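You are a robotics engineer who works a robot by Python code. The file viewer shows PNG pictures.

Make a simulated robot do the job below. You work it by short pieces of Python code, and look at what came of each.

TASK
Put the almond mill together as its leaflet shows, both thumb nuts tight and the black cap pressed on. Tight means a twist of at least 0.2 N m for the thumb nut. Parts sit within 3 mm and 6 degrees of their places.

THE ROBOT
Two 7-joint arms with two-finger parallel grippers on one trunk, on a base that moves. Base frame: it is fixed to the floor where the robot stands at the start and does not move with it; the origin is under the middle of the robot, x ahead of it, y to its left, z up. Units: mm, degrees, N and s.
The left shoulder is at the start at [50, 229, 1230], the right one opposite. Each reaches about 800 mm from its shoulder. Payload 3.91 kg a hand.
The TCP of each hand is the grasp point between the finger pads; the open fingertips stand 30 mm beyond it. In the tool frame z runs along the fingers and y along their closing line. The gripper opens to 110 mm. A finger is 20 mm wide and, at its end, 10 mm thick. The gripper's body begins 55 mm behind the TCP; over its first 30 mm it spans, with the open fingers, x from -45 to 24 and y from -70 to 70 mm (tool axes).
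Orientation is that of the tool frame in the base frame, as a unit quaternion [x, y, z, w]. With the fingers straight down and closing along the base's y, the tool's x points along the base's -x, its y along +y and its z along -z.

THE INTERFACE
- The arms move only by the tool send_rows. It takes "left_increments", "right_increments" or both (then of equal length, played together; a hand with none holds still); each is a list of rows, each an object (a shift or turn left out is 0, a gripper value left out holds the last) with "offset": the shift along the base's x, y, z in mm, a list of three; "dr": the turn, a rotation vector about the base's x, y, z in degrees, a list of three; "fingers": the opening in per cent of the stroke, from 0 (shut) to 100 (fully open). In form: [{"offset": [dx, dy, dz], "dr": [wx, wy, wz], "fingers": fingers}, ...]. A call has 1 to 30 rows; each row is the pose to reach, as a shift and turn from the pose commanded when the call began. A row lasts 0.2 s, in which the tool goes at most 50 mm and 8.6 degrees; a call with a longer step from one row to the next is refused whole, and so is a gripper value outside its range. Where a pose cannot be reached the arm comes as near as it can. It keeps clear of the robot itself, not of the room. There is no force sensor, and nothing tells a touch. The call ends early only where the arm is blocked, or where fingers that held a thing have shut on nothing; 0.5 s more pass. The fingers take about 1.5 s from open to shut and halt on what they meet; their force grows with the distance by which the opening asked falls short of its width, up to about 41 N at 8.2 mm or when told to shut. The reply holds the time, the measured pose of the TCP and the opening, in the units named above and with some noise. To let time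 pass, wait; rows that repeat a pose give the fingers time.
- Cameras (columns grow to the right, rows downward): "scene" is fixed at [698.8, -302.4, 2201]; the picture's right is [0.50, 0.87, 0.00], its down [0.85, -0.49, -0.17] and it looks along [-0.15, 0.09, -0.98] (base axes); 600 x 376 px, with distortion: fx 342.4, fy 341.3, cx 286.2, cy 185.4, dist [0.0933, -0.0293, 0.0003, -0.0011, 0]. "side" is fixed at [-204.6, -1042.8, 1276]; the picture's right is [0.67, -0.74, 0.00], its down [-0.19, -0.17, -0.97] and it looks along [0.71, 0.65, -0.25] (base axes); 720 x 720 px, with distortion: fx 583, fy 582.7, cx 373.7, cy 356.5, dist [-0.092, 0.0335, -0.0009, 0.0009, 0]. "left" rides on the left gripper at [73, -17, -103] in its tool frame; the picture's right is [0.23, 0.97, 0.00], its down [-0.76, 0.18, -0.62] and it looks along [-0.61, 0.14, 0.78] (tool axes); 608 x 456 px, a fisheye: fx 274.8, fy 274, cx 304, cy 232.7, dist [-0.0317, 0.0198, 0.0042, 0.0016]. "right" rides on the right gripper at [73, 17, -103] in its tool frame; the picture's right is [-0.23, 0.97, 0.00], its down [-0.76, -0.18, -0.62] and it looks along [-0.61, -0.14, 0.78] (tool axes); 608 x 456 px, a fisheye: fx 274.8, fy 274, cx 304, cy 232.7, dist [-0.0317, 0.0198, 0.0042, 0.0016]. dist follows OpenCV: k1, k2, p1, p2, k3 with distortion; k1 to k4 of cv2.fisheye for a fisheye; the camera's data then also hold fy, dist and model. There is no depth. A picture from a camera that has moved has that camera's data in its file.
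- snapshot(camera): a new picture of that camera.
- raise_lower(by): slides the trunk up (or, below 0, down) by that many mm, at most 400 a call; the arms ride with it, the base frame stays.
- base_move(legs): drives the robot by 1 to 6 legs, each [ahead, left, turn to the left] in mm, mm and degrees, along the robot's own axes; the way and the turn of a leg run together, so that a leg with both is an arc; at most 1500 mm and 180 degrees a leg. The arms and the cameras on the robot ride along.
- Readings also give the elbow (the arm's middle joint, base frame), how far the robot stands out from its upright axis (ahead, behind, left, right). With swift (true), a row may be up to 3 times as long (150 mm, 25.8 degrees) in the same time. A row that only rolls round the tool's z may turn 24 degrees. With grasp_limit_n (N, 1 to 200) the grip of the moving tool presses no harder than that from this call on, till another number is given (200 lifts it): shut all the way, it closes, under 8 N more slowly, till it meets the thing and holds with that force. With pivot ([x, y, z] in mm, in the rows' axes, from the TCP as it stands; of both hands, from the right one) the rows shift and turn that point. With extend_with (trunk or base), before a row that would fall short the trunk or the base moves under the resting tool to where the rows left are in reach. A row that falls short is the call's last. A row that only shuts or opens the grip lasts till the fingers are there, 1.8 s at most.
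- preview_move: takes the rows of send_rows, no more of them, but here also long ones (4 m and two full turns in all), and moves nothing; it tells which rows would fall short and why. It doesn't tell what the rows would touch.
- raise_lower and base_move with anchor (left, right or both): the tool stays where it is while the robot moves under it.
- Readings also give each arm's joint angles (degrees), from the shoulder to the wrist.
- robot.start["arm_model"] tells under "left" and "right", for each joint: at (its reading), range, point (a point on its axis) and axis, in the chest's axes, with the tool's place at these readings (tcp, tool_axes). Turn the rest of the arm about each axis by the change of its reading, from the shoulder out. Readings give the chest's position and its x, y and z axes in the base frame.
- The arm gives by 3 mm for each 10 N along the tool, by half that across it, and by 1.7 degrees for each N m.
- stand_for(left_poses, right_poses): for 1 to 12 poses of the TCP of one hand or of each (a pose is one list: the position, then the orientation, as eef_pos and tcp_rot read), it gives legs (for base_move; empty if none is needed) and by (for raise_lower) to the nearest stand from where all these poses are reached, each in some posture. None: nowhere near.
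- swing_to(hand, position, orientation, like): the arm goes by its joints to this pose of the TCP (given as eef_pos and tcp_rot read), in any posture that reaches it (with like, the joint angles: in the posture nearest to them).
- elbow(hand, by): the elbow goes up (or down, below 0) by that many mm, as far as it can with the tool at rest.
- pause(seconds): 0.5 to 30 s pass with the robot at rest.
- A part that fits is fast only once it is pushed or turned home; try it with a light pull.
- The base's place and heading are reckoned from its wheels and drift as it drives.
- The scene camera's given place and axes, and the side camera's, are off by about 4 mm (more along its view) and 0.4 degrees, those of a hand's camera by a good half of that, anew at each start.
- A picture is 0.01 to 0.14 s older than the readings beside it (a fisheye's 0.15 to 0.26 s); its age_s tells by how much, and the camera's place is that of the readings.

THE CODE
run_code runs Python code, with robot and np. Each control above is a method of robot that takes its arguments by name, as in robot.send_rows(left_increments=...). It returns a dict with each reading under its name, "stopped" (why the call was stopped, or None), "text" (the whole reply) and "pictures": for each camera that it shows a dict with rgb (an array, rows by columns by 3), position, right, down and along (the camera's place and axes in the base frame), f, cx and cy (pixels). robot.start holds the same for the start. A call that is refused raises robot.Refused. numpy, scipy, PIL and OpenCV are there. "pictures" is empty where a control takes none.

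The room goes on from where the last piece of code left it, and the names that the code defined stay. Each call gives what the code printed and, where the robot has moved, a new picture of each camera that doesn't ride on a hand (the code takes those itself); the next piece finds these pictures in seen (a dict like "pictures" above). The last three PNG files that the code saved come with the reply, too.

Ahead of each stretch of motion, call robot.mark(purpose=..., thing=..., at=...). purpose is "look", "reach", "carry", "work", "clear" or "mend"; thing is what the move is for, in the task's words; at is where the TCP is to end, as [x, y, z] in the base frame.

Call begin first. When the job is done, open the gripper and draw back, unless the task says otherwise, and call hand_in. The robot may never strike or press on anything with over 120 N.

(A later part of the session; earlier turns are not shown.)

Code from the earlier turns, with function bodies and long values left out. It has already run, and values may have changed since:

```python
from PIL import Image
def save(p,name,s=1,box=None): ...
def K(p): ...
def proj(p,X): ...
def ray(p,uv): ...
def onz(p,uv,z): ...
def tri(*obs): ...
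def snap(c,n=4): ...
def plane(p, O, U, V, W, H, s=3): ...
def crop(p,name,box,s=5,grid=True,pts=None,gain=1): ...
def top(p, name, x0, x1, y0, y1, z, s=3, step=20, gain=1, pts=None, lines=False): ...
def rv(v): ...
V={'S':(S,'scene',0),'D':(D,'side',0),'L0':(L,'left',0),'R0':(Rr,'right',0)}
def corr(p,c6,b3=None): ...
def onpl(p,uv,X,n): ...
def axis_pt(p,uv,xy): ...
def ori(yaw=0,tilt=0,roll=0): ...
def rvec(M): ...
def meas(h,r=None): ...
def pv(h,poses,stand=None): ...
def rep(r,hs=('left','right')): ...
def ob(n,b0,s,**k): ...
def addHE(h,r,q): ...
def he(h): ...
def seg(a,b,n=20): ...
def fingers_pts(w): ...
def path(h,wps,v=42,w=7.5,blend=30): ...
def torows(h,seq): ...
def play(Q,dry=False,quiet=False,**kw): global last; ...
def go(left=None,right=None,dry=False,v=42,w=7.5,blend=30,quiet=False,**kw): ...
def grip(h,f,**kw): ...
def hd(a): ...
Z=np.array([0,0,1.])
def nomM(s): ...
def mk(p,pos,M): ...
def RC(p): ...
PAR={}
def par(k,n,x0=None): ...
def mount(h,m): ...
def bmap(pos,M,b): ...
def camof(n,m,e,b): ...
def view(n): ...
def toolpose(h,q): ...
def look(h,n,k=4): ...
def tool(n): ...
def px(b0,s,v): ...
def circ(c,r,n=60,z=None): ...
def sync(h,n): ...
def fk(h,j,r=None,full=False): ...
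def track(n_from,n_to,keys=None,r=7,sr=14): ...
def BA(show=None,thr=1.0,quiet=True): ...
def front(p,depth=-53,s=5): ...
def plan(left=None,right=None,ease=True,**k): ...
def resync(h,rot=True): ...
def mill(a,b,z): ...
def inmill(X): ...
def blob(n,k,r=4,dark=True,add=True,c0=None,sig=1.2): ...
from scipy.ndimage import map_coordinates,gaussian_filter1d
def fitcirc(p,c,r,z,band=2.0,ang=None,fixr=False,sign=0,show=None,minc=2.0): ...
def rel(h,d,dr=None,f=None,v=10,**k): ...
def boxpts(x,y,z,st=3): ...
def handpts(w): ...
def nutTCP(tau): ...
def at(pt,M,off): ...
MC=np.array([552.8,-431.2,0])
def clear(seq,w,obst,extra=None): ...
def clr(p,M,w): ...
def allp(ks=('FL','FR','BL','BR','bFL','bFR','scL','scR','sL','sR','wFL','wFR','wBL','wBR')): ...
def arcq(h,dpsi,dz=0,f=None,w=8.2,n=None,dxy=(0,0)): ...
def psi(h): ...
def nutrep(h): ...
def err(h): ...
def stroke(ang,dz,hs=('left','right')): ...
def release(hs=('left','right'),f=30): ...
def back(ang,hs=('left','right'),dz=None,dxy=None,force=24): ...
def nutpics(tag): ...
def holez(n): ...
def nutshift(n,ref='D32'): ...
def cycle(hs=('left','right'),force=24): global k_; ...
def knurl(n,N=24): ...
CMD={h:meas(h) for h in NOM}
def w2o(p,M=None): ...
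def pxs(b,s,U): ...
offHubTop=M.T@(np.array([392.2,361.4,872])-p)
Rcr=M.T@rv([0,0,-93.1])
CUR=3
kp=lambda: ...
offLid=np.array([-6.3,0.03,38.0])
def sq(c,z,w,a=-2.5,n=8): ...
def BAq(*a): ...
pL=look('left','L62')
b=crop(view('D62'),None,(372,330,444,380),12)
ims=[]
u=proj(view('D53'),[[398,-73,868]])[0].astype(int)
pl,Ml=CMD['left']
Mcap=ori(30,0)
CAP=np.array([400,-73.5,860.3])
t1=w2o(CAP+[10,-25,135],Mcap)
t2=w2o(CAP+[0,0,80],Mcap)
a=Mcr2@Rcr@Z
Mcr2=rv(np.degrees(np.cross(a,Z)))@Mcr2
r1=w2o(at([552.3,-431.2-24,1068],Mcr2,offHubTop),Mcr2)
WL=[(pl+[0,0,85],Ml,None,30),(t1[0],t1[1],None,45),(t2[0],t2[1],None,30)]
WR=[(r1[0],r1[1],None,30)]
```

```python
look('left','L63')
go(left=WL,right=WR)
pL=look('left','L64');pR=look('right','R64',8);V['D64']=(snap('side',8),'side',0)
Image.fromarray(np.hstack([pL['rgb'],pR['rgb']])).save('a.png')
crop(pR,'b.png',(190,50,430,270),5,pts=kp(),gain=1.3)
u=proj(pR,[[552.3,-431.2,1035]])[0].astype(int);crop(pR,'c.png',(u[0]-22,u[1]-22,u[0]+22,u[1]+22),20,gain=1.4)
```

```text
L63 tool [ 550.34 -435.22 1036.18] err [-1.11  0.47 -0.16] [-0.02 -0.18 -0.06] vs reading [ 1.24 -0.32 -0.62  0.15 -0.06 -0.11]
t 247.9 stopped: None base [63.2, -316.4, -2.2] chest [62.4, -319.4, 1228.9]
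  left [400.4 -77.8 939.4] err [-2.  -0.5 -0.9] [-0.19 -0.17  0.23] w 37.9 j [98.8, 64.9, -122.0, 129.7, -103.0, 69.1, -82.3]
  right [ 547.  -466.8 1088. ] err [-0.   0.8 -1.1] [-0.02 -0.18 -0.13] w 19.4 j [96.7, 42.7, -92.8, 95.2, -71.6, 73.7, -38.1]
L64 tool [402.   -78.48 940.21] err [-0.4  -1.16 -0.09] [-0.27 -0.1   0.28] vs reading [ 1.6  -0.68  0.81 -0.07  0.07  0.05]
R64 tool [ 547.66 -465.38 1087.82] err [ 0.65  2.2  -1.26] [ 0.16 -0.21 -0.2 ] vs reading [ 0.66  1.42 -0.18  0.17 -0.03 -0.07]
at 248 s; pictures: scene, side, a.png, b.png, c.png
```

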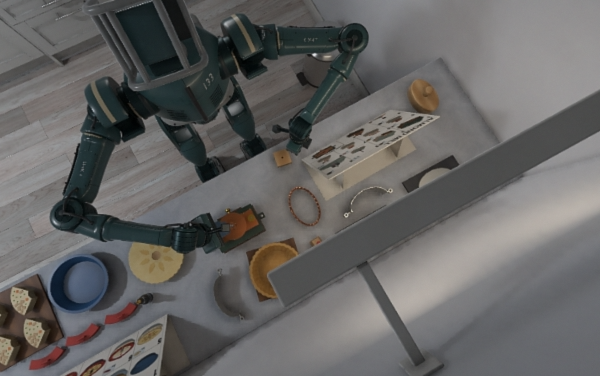

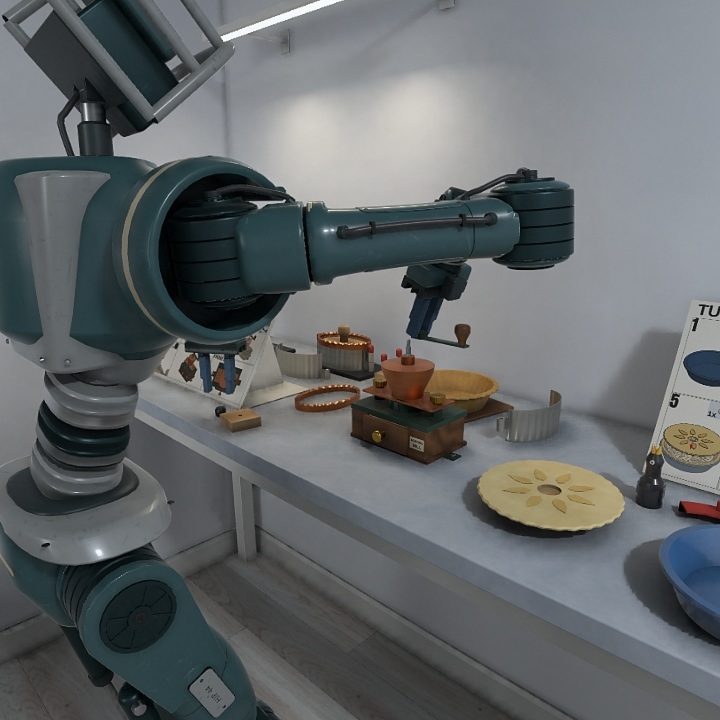

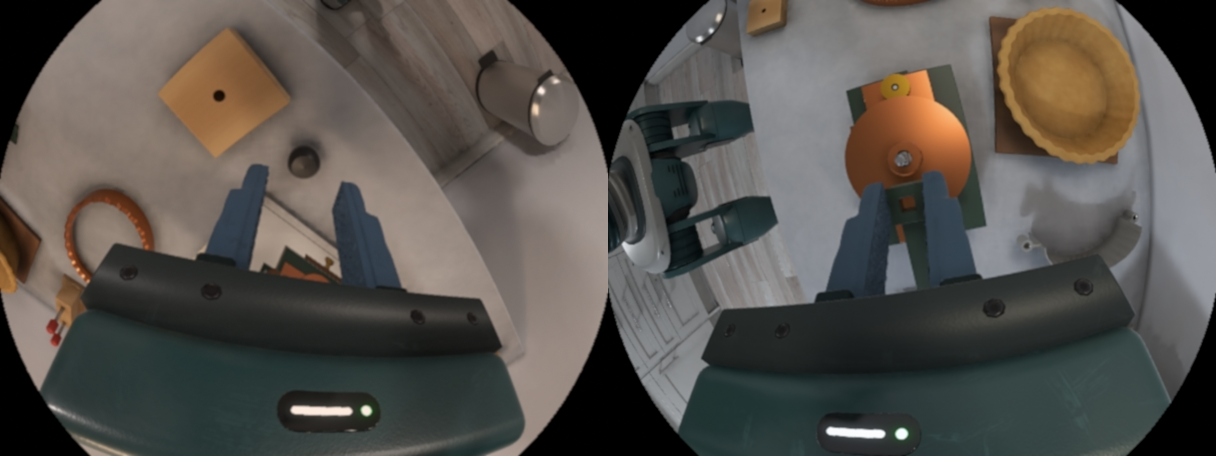

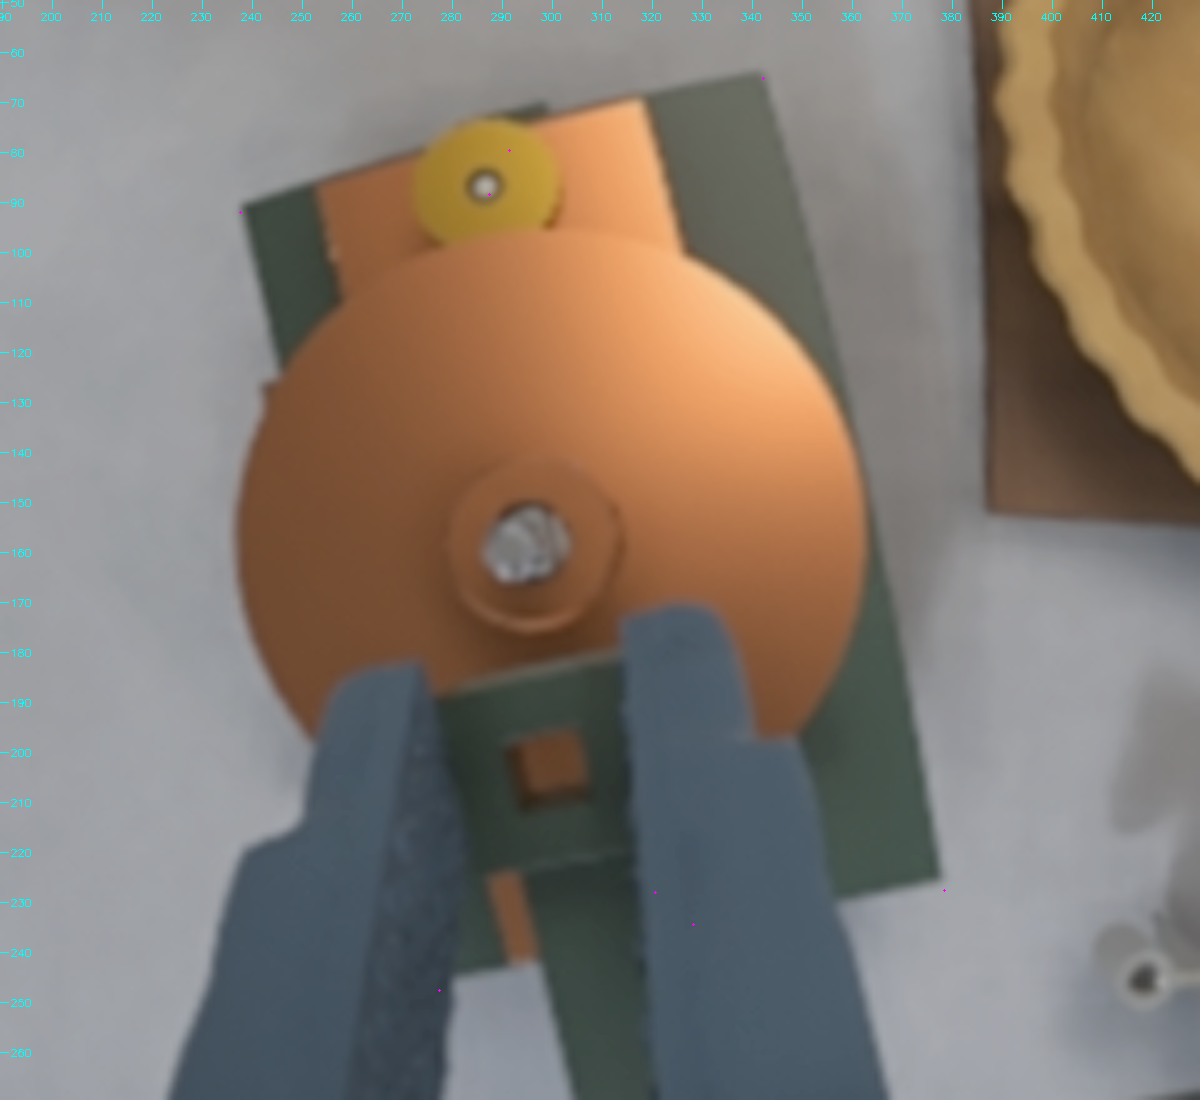

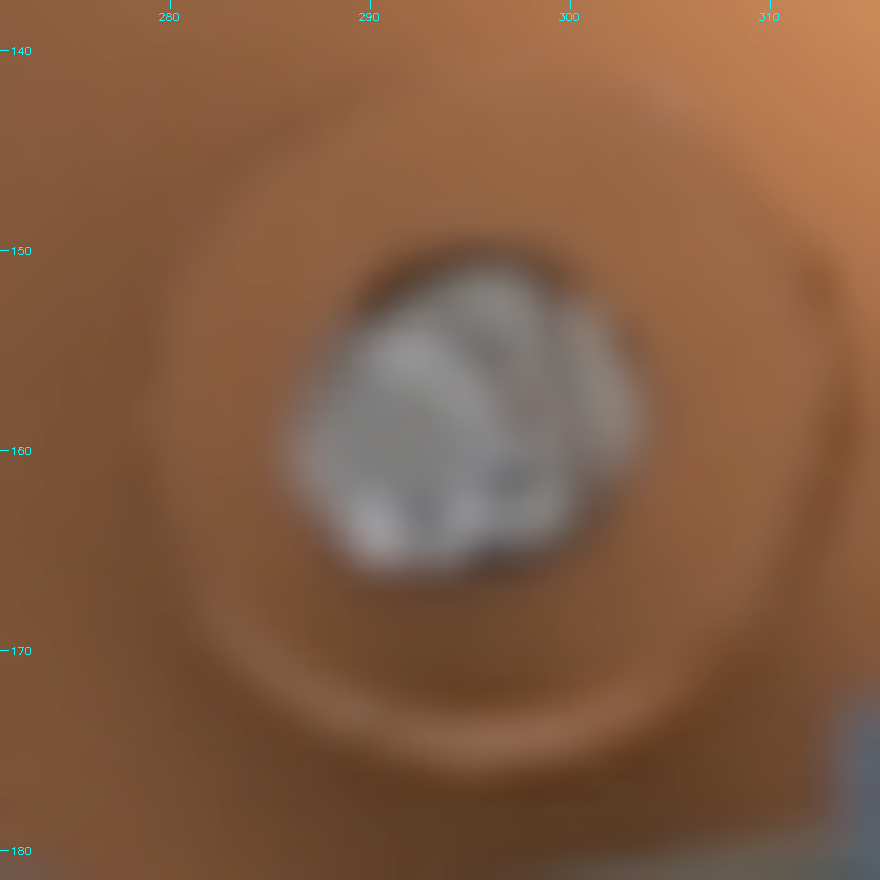

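```python
ob('R64',(190,50),5,FL=(241,205),BL=(764,70),BR=(943,881),sL=(485,186))
BAq()
pR=view('R64');p,M=tool('R64');print('hub top',(p+M@offHubTop).round(2),rvec(M@Rcr).round(2),PAR['eR64'].round(2))
fitcirc(pR,MC[:2],47.8,1002.5,band=2,ang=[(-25,200)])
zt=(p+M@offHubTop)[2]
a=top(pR,None,542,562,-441,-421,1034,s=26,step=5,gain=1.0,lines=True)
b=top(pR,None,542,562,-441,-421,1046,s=26,step=5,gain=1.0,lines=True)
c=top(pR,None,542,562,-466,-446,zt,s=26,step=5,gain=2,lines=True)
d=top(pR,None,542,562,-466,-446,zt-12,s=26,step=5,gain=2,lines=True)
def st(a):
    g=a.astype(float);return np.clip((g-70)*2.6,0,255).astype('uint8')
Image.fromarray(np.vstack([np.hstack([st(a),st(b)]),np.hstack([c,d])])).save('a.png')
ims=[top(view(n),None,542,562,-442,-422,1034.3,s=26,step=5,gain=1.5,lines=True) for n in('L49','L50','R49','R50')]
Image.fromarray(np.vstack([np.hstack(ims[:2]),np.hstack(ims[2:])])).save('b.png')
crop(view('D64'),'c.png',(385,300,485,380),12,pts=np.array([[552.3,-431.2,z] for z in(1001.3,1022.5,1035,1046)]+[p+M@offHubTop+M@Rcr@np.array([x,y,z]) for x in(-9.7,9.7,50,87,100) for y in(-6,) for z in(-12,)]))
```

```text
cost 342.5
b3 [4.09 6.55 1.04] [0.32 0.32 0.09]

hub top [ 552.78 -454.26 1066.92] [  0.16  -0.14 -92.62] [ 0.36  0.19 -0.    0.02 -0.01 -0.03]
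circle [ 551.63 -430.7 ] r 46.91 z 1002.5 n 57 / 57 mad 0.10
at 248 s; pictures: a.png, b.png, c.png
```

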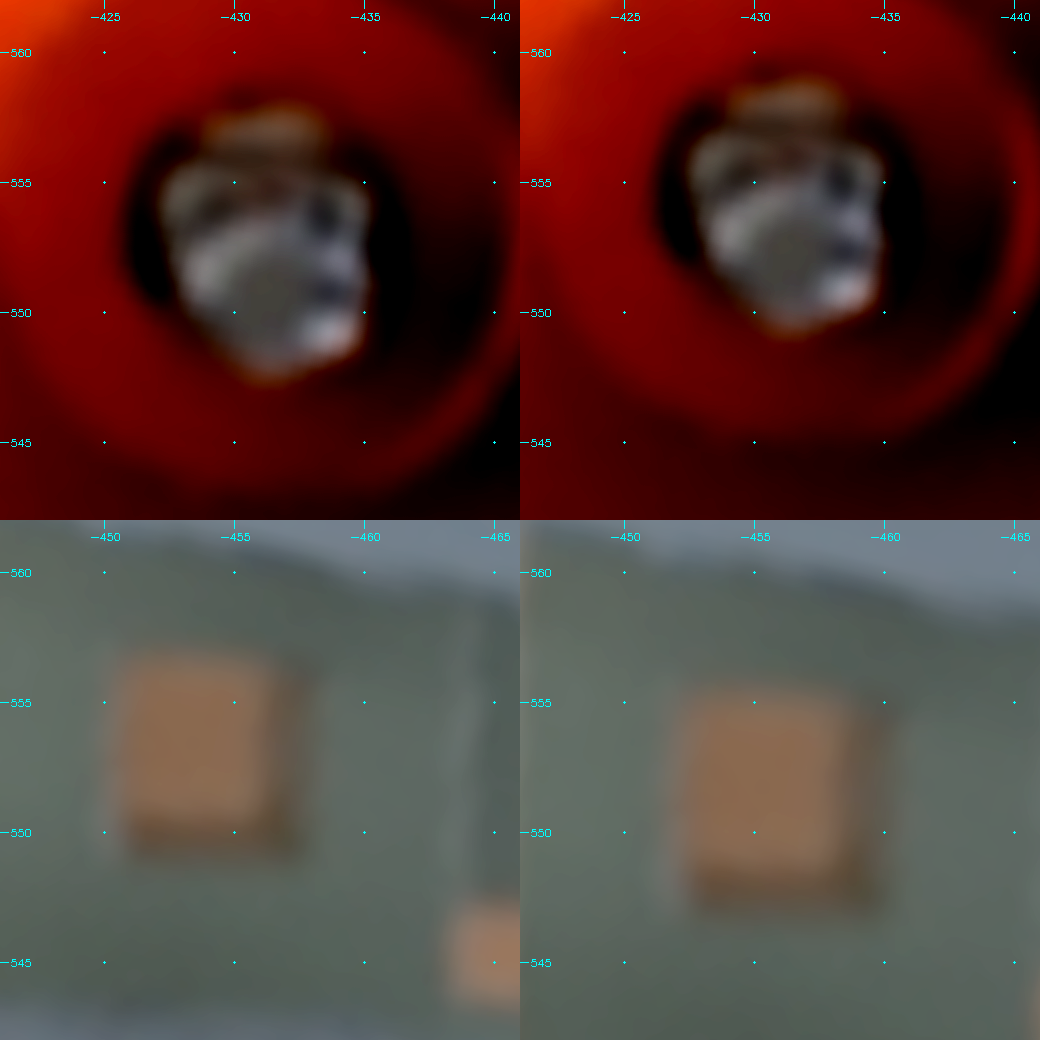

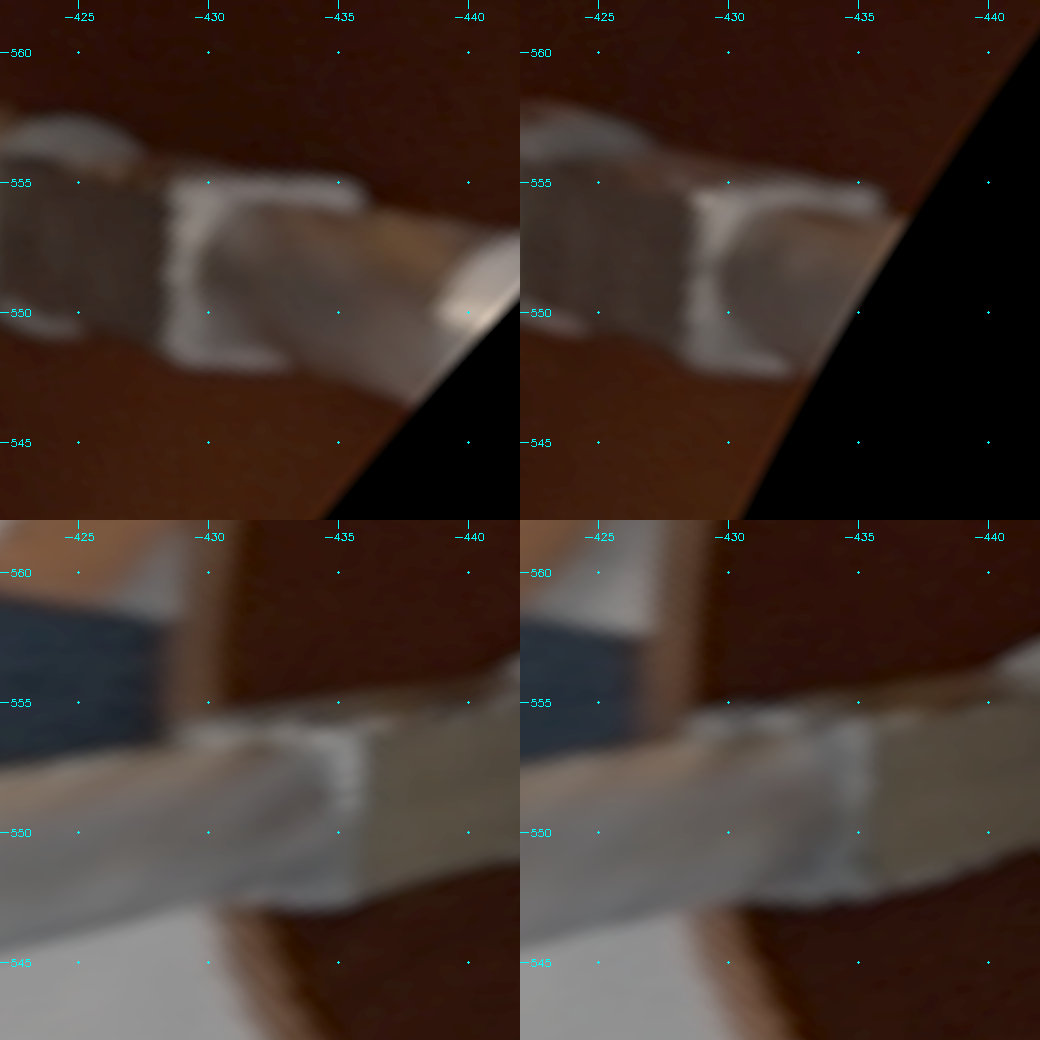

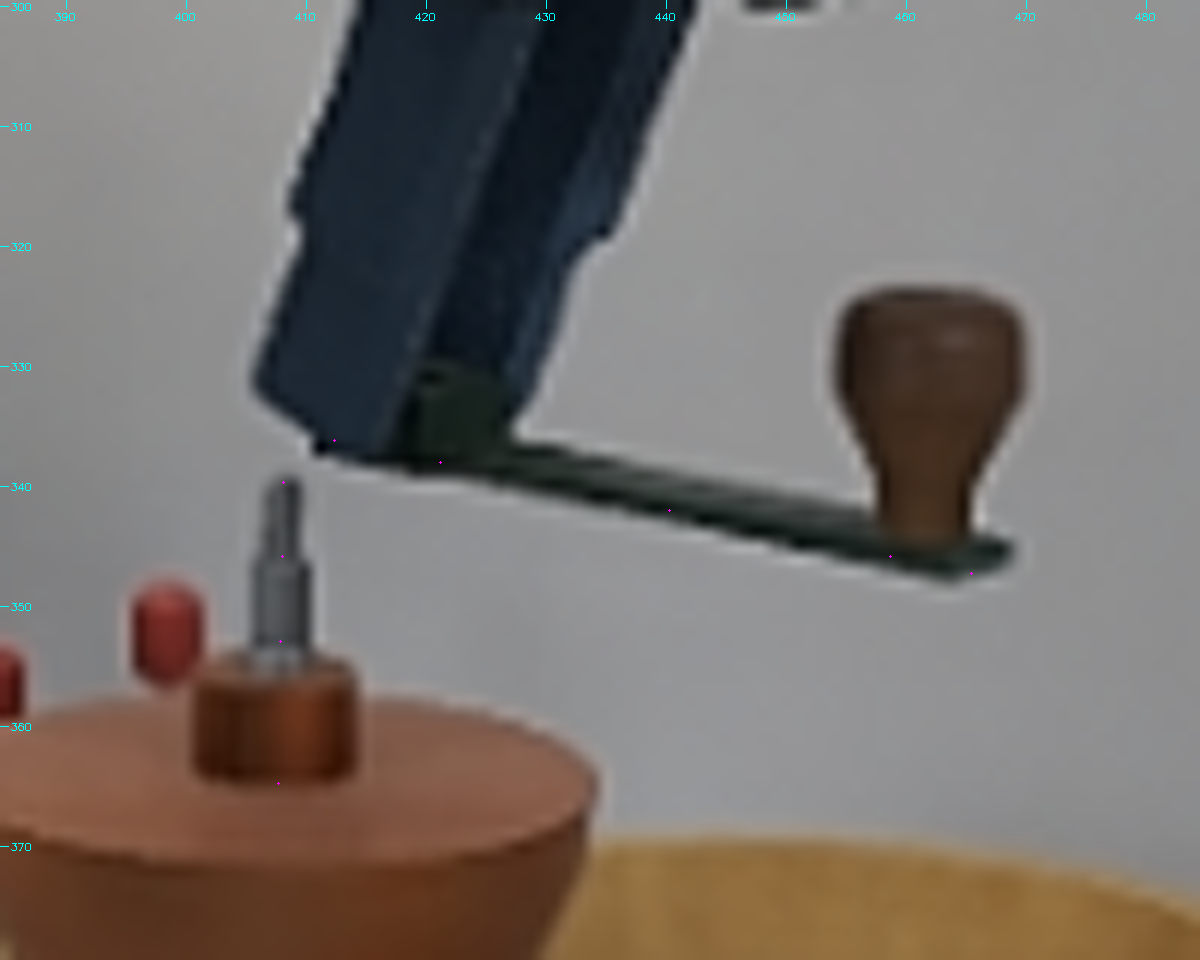

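```python
pL=view('L64');print(pL['position'],tool('L64')[0])
crop(pL,'a.png',(278,135,332,189),18,gain=1.6)
# silhouette of the cap as rays; fit a sphere to its far/side half
def sil(p,uv0,r0,band=5,angs=range(0,360,6)):
    img=p['rgb'].astype(float).mean(2);out=[]
    for a in angs:
        u=np.array([np.cos(np.radians(a)),np.sin(np.radians(a))]);t=np.arange(r0-band,r0+band,.05);m=np.array(uv0)+t[:,None]*u
        g=gaussian_filter1d(map_coordinates(img,[m[:,1],m[:,0]],order=3),10,order=1);out.append(m[np.argmax(g)])
    return np.array(out)
S=sil(pL,(304,162),16.5)
D=ray(pL,S)
def conefit(D):
    n=np.linalg.lstsq(D,np.ones(len(D)),rcond=None)[0];c=1/np.linalg.norm(n);return n*c,np.arccos(c)
for nm,sel in(('all',slice(None)),('lower',slice(0,31)),('upper',slice(30,60))):
    d,al=conefit(D[sel])
    for z in(868,870):
        t=(z-pL['position'][2])/d[2];print(nm,z,(pL['position']+t*d).round(2),'r',round(t*np.sin(al),2))
d,al=conefit(D);print((np.arccos(D@d)*t).round(1))
```

```text
[ 346.20377699 -123.4985894  1040.56404384] [399.75951939 -74.66472647 940.20977535]
all 868 [401.73 -72.   868.  ] r 11.12
all 870 [401.08 -72.6  870.  ] r 10.99
lower 868 [401.85 -71.87 868.  ] r 11.07
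lower 870 [401.21 -72.47 870.  ] r 10.94
upper 868 [401.09 -72.61 868.  ] r 10.54
upper 870 [400.46 -73.2  870.  ] r 10.42
[10.8 10.9 11.  11.1 11.1 11.2 11.1 11.  11.  11.1 11.  11.  11.  11.  11.  10.9 11.  11.  11.  11.1 11.2 11.2 11.2 11.2 11.2 11.1 11.1 10.9 10.9 10.8 10.6
 10.6 10.5 10.5 10.5 10.7 10.9 10.9 11.  11.2 11.1 11.1 11.5 11.3 11.4 11.4 11.2 11.3 11.2 11.1 11.  10.9 10.8 10.8 10.8 10.7 10.7 10.5 10.7 10.8]
at 248 s; pictures: a.png
```

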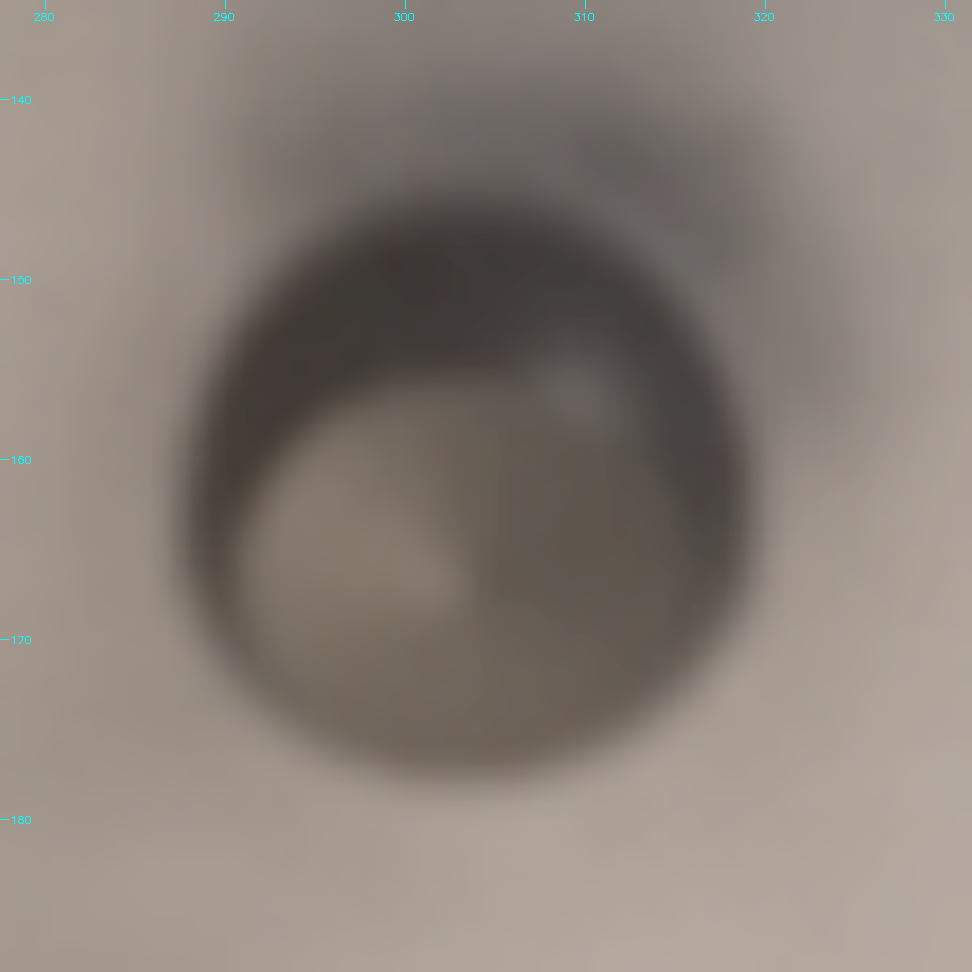

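```python
print(onz(pL,(303.5,167.3),878.5))
def d2o(d): return rv([0,0,-PAR['b%d'%CUR][2]])@np.array(d,float)
pr,Mr=CMD['right'];pl,Ml=CMD['left']
dR=d2o([-0.5,23.0,0]);Mn=rv([0,0,.45])@Mr
tl=w2o(np.array([401.1,-72.4,893.3]))
go(right=[(pr+dR*.9+[0,0,-2],Mn,None,12),(pr+dR+[0,0,-5.5],Mn,None,6)],left=[(tl,Ml,None,20)],blend=3)
pL=look('left','L65');pR=look('right','R65',8);V['D65']=(snap('side',8),'side',0)
crop(pL,'a.png',(230,140,380,260),7,gain=1.5)
crop(pR,'b.png',(200,70,420,290),5,pts=kp(),gain=1.3)
a=crop(pR,None,(280,183,320,223),16,gain=1.6);b=crop(view('D65'),None,(388,320,428,360),16)
Image.fromarray(np.hstack([a,b])).save('c.png')
```

```text
[401.08217933 -72.46607762 878.5       ]
t 249.4 stopped: None base [63.2, -316.4, -2.2] chest [62.3, -319.4, 1229.0]
  left [402.6 -76.2 893.5] err [-0.8  0.   0.2] [-0.19 -0.17  0.23] w 37.9 j [91.7, 62.2, -123.9, 125.4, -109.6, 63.3, -80.9]
  right [ 548.1 -443.9 1082.7] err [ 1.2  0.7 -0.9] [ 0.07 -0.04 -0.06] w 19.4 j [96.1, 39.6, -92.9, 94.8, -72.5, 72.5, -36.1]
L65 tool [401.7  -77.51 893.05] err [-1.68 -1.27 -0.25] [-0.2  -0.08  0.33] vs reading [-0.9  -1.31 -0.45 -0.    0.09  0.1 ]
R65 tool [ 547.07 -443.92 1082.93] err [ 0.15  0.65 -0.65] [ 0.14 -0.11 -0.09] vs reading [-1.03 -0.02  0.23  0.07 -0.07 -0.03]
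at 249 s; pictures: scene, side, a.png, b.png, c.png
```

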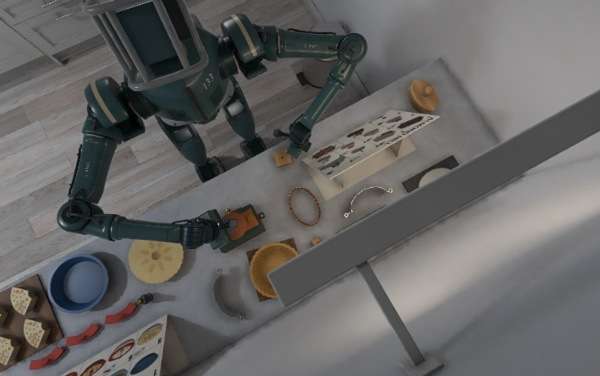

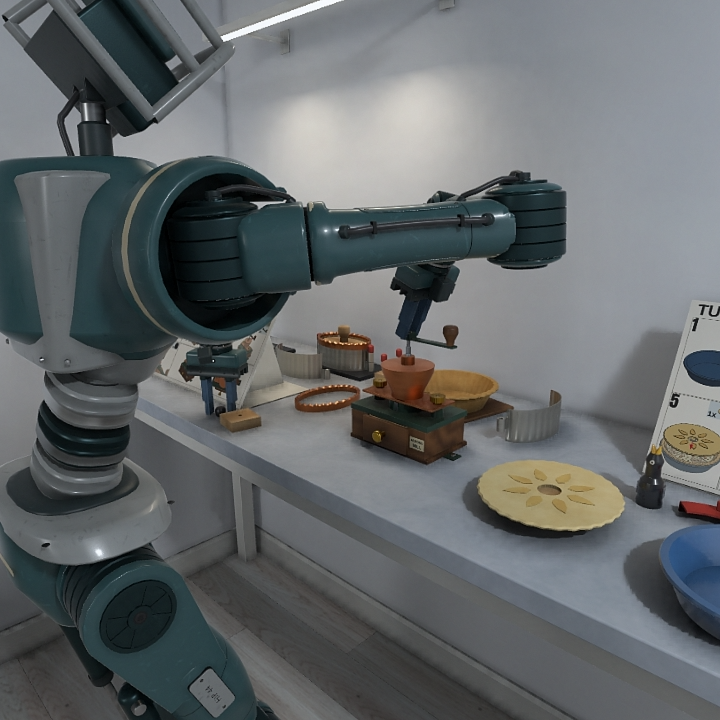

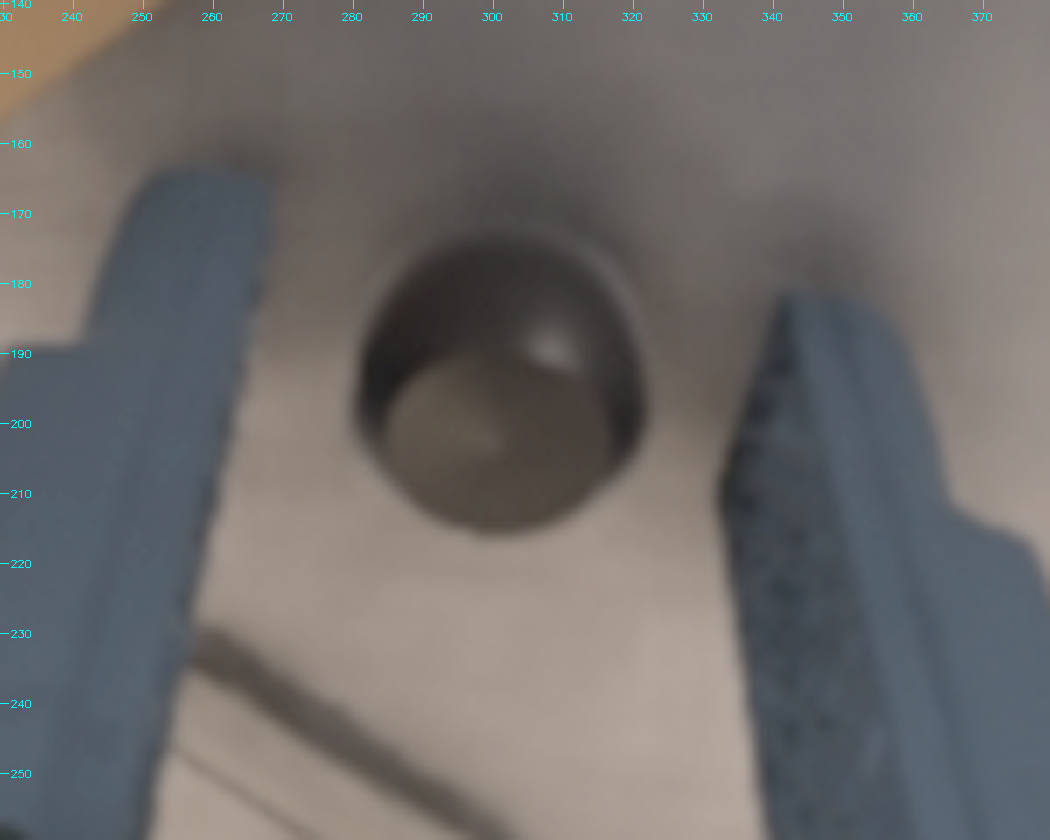

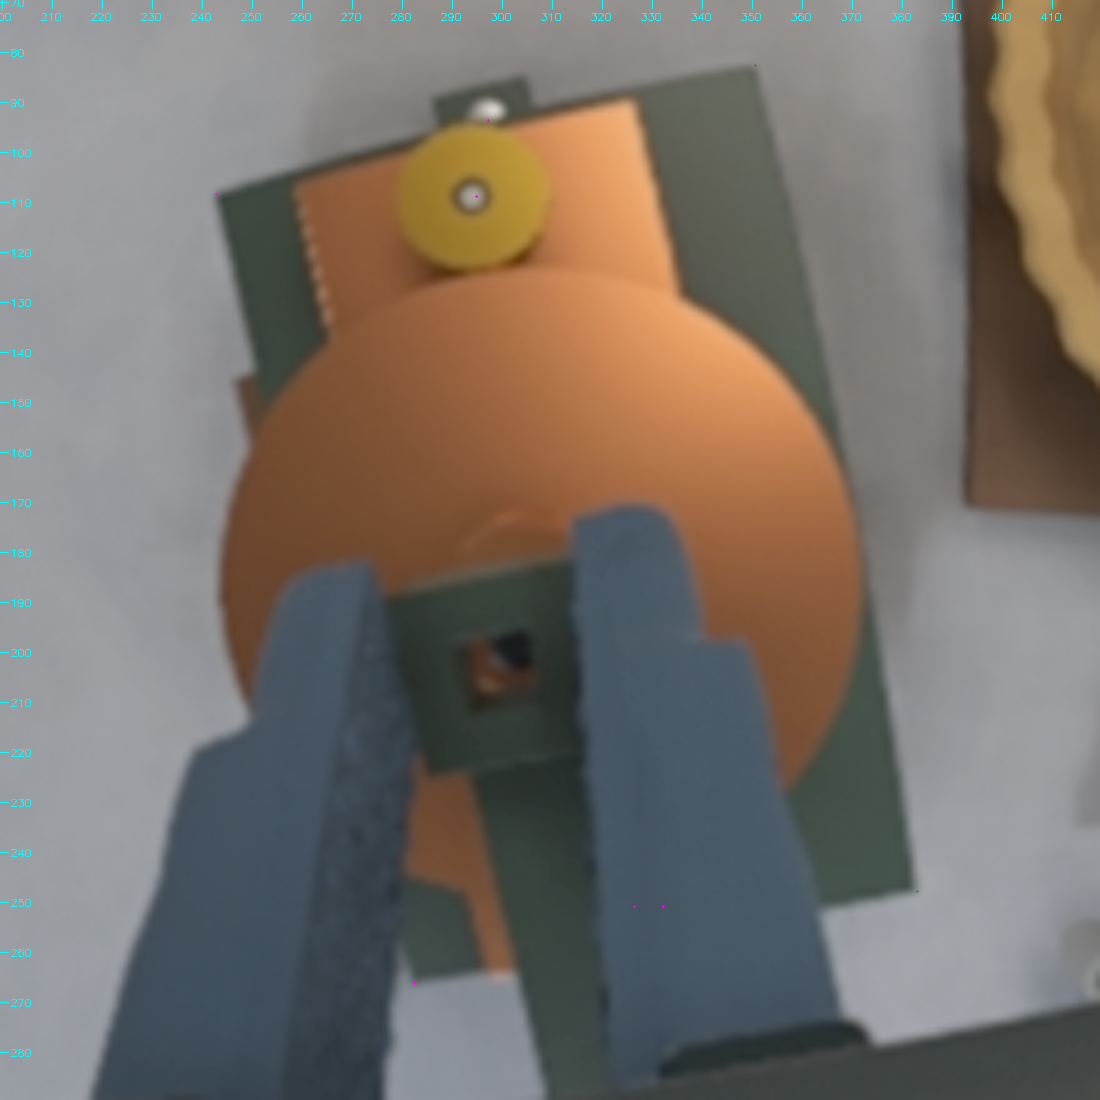

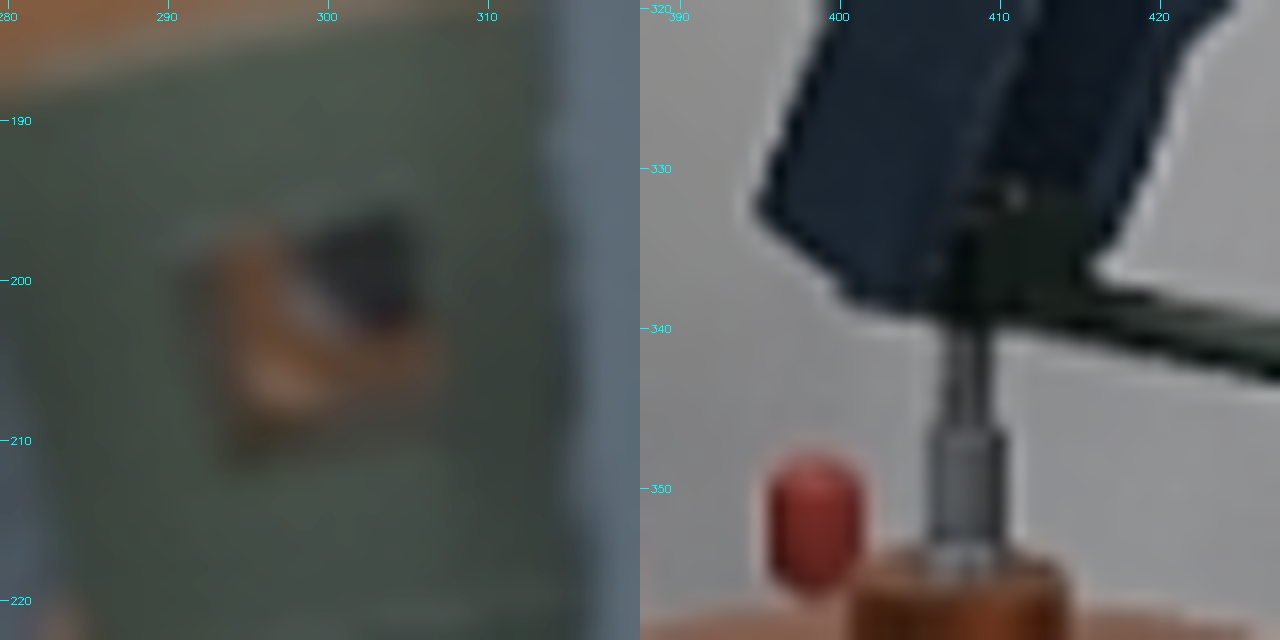

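```python
ob('R65',(200,70),5,FL=(216,194),BL=(755,64),BR=(917,891),sL=(472,196),FR=(412,984))
BAq()
for n in('R64','R65'):
    pR=view(n);p,M=tool(n);c=p+M@offHubTop;print('hub top',c.round(2),rvec(M@Rcr).round(2),PAR['e'+n].round(2))
    fitcirc(pR,MC[:2],47,1002.5,band=2,ang=[(-25,200)])
a=top(pR,None,542,562,-441,-421,1045.5,s=26,step=5,gain=1.8,lines=True)
b=top(pR,None,542,562,-441,-421,c[2],s=26,step=5,gain=1.8,lines=True)
d=top(pR,None,542,562,-441,-421,c[2]-12,s=26,step=5,gain=1.8,lines=True)
Image.fromarray(np.hstack([a,b,d])).save('a.png')
pL=view('L65');print(tool('L65')[0],onz(pL,(301.2,203.0),878.5),tri((view('L64'),(303.5,167.3)),(pL,(301.2,203.0))))
S=sil(pL,(301,195),21);d,al=conefit(ray(pL,S));t=(870-pL['position'][2])/d[2];print(pL['position']+t*d,t*np.sin(al))
def capmodel(c,R=np.eye(3)): return np.vstack([circ([0,0,z],r)[::2] for z,r in((0,8.5),(11,11),(17,8.5),(18.5,.1))])@R.T+c
c=onz(pL,(301.2,203.0),878.8);c[2]=860.3
crop(pL,'b.png',(272,165,332,225),16,gain=1.7,pts=capmodel(c))
```

```text
cost 345.4
b3 [4.05 6.55 1.03] [0.3  0.31 0.09]

hub top [ 552.83 -454.25 1066.92] [  0.15  -0.14 -92.63] [ 0.45  0.19  0.    0.02 -0.   -0.03]
circle [ 551.67 -430.71] r 46.91 z 1002.5 n 57 / 57 mad 0.10
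hub top [ 552.43 -431.51 1061.68] [  0.12   0.05 -92.08] [-0.54 -0.01  0.05  0.04 -0.01 -0.01]
circle [ 551.9  -431.12] r 47.11 z 1002.5 n 52 / 57 mad 0.10
[399.42265011 -73.69064404 893.04733805] [399.79111486 -73.79507573 878.5       ] (array([404.8, -69.1, 867.7]), [[-0.1, -0.0], [0.2, 0.0]])
[400.11422808 -73.76469375 870.        ] 11.022094081050026
at 249 s; pictures: a.png, b.png
```

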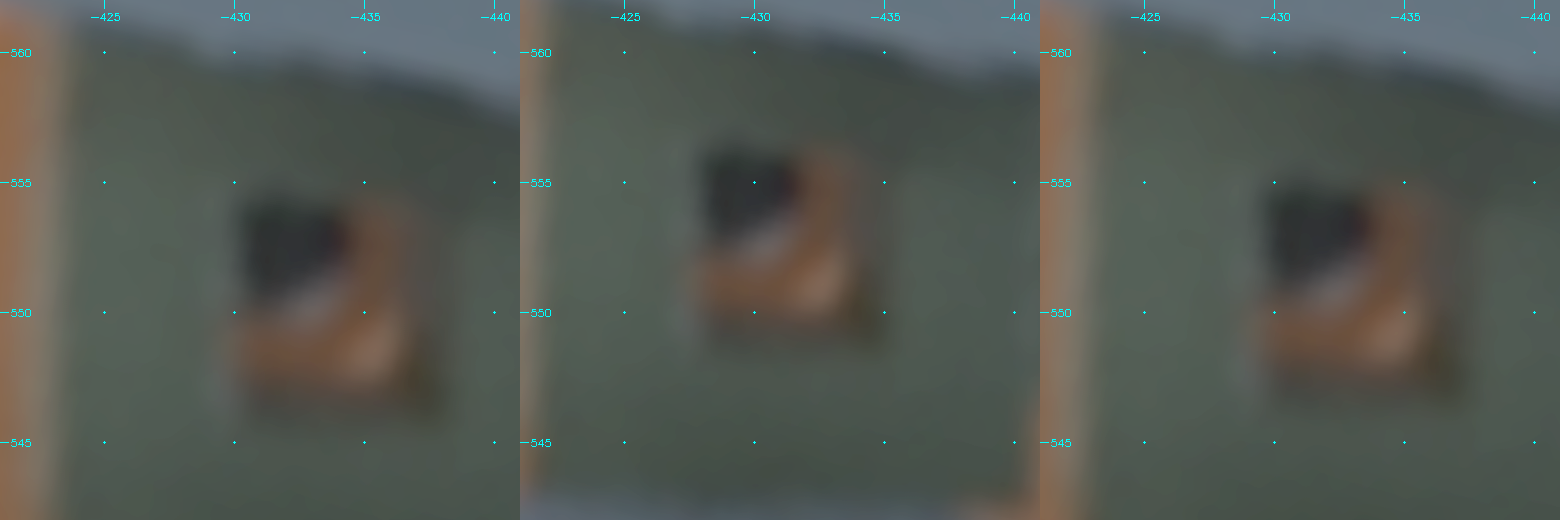

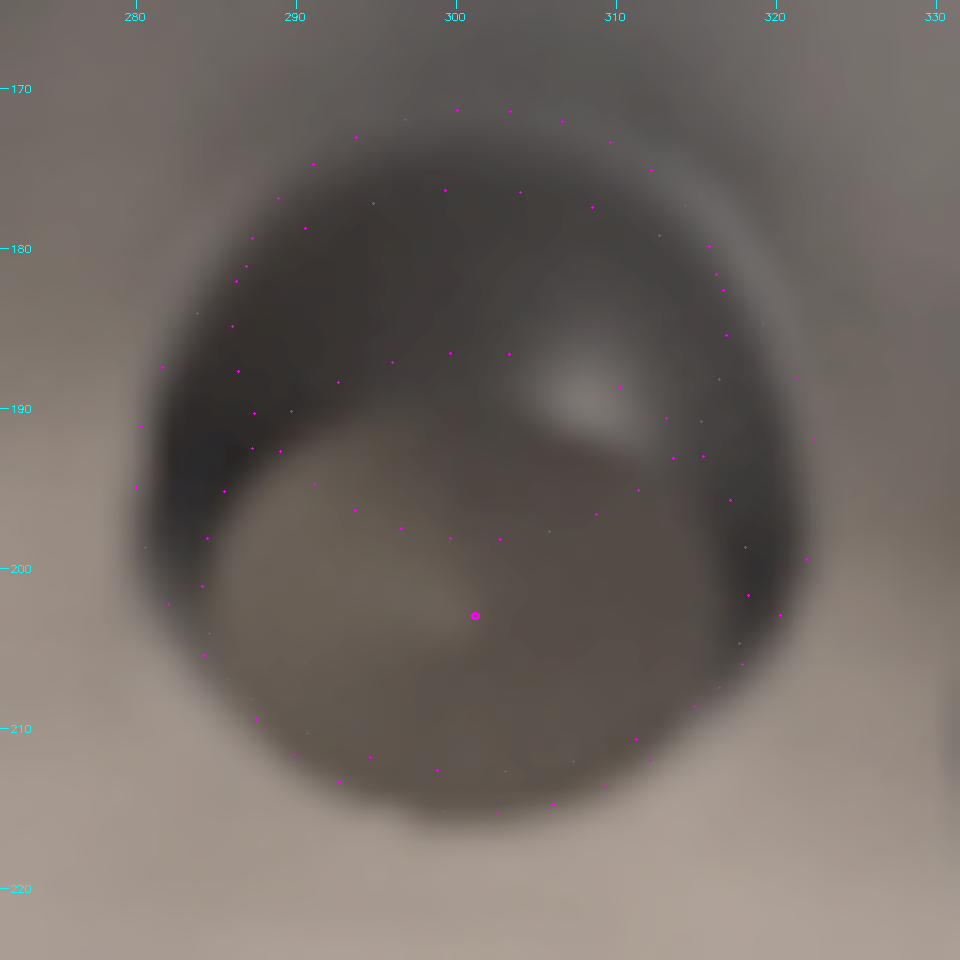

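```python
pr,Mr=CMD['right'];pl,Ml=CMD['left']
Q=plan(right=[(pr+[0,0.1,-12.5],Mr,None,5)])
Q['left']=[(pl+[.5,0,0],Ml,f) for f in ([28,24]+[0]*30)[:len(Q['right'])]]
play(Q,grasp_limit_n=38)
pL=look('left','L66');pR=look('right','R66',8);V['D66']=(snap('side',8),'side',0)
crop(pL,'a.png',(262,155,342,235),12,gain=1.7)
crop(pR,'b.png',(200,70,420,290),5,pts=kp(),gain=1.3)
a=crop(pR,None,(280,183,320,223),16,gain=1.8);b=crop(view('D66'),None,(388,320,428,360),16)
Image.fromarray(np.hstack([a,b])).save('c.png')
```

```text
t 250.7 stopped: None base [63.2, -316.4, -2.2] chest [62.3, -319.3, 1229.0]
  right [ 546.6 -445.2 1070.6] err [-0.3 -0.7 -0.5] [ 0.06 -0.2  -0.09] w 19.4 j [94.8, 39.8, -93.3, 95.1, -73.5, 71.3, -36.3]
  left [402.6 -76.2 893.4] err [-1.3  0.   0.1] [-0.3  -0.2  -0.24] w 20.6 j [91.7, 62.1, -124.0, 125.3, -109.5, 63.3, -81.4]
L66 tool [401.91 -76.31 893.53] err [-1.97 -0.07  0.23] [-0.23 -0.08 -0.23] vs reading [-0.69 -0.11  0.13  0.08  0.11  0.01]
R66 tool [ 546.25 -446.41 1071.07] err [-0.67 -1.94 -0.01] [ 0.1  -0.06 -0.05] vs reading [-0.35 -1.21  0.47  0.04  0.13  0.04]
at 251 s; pictures: scene, side, a.png, b.png, c.png
```

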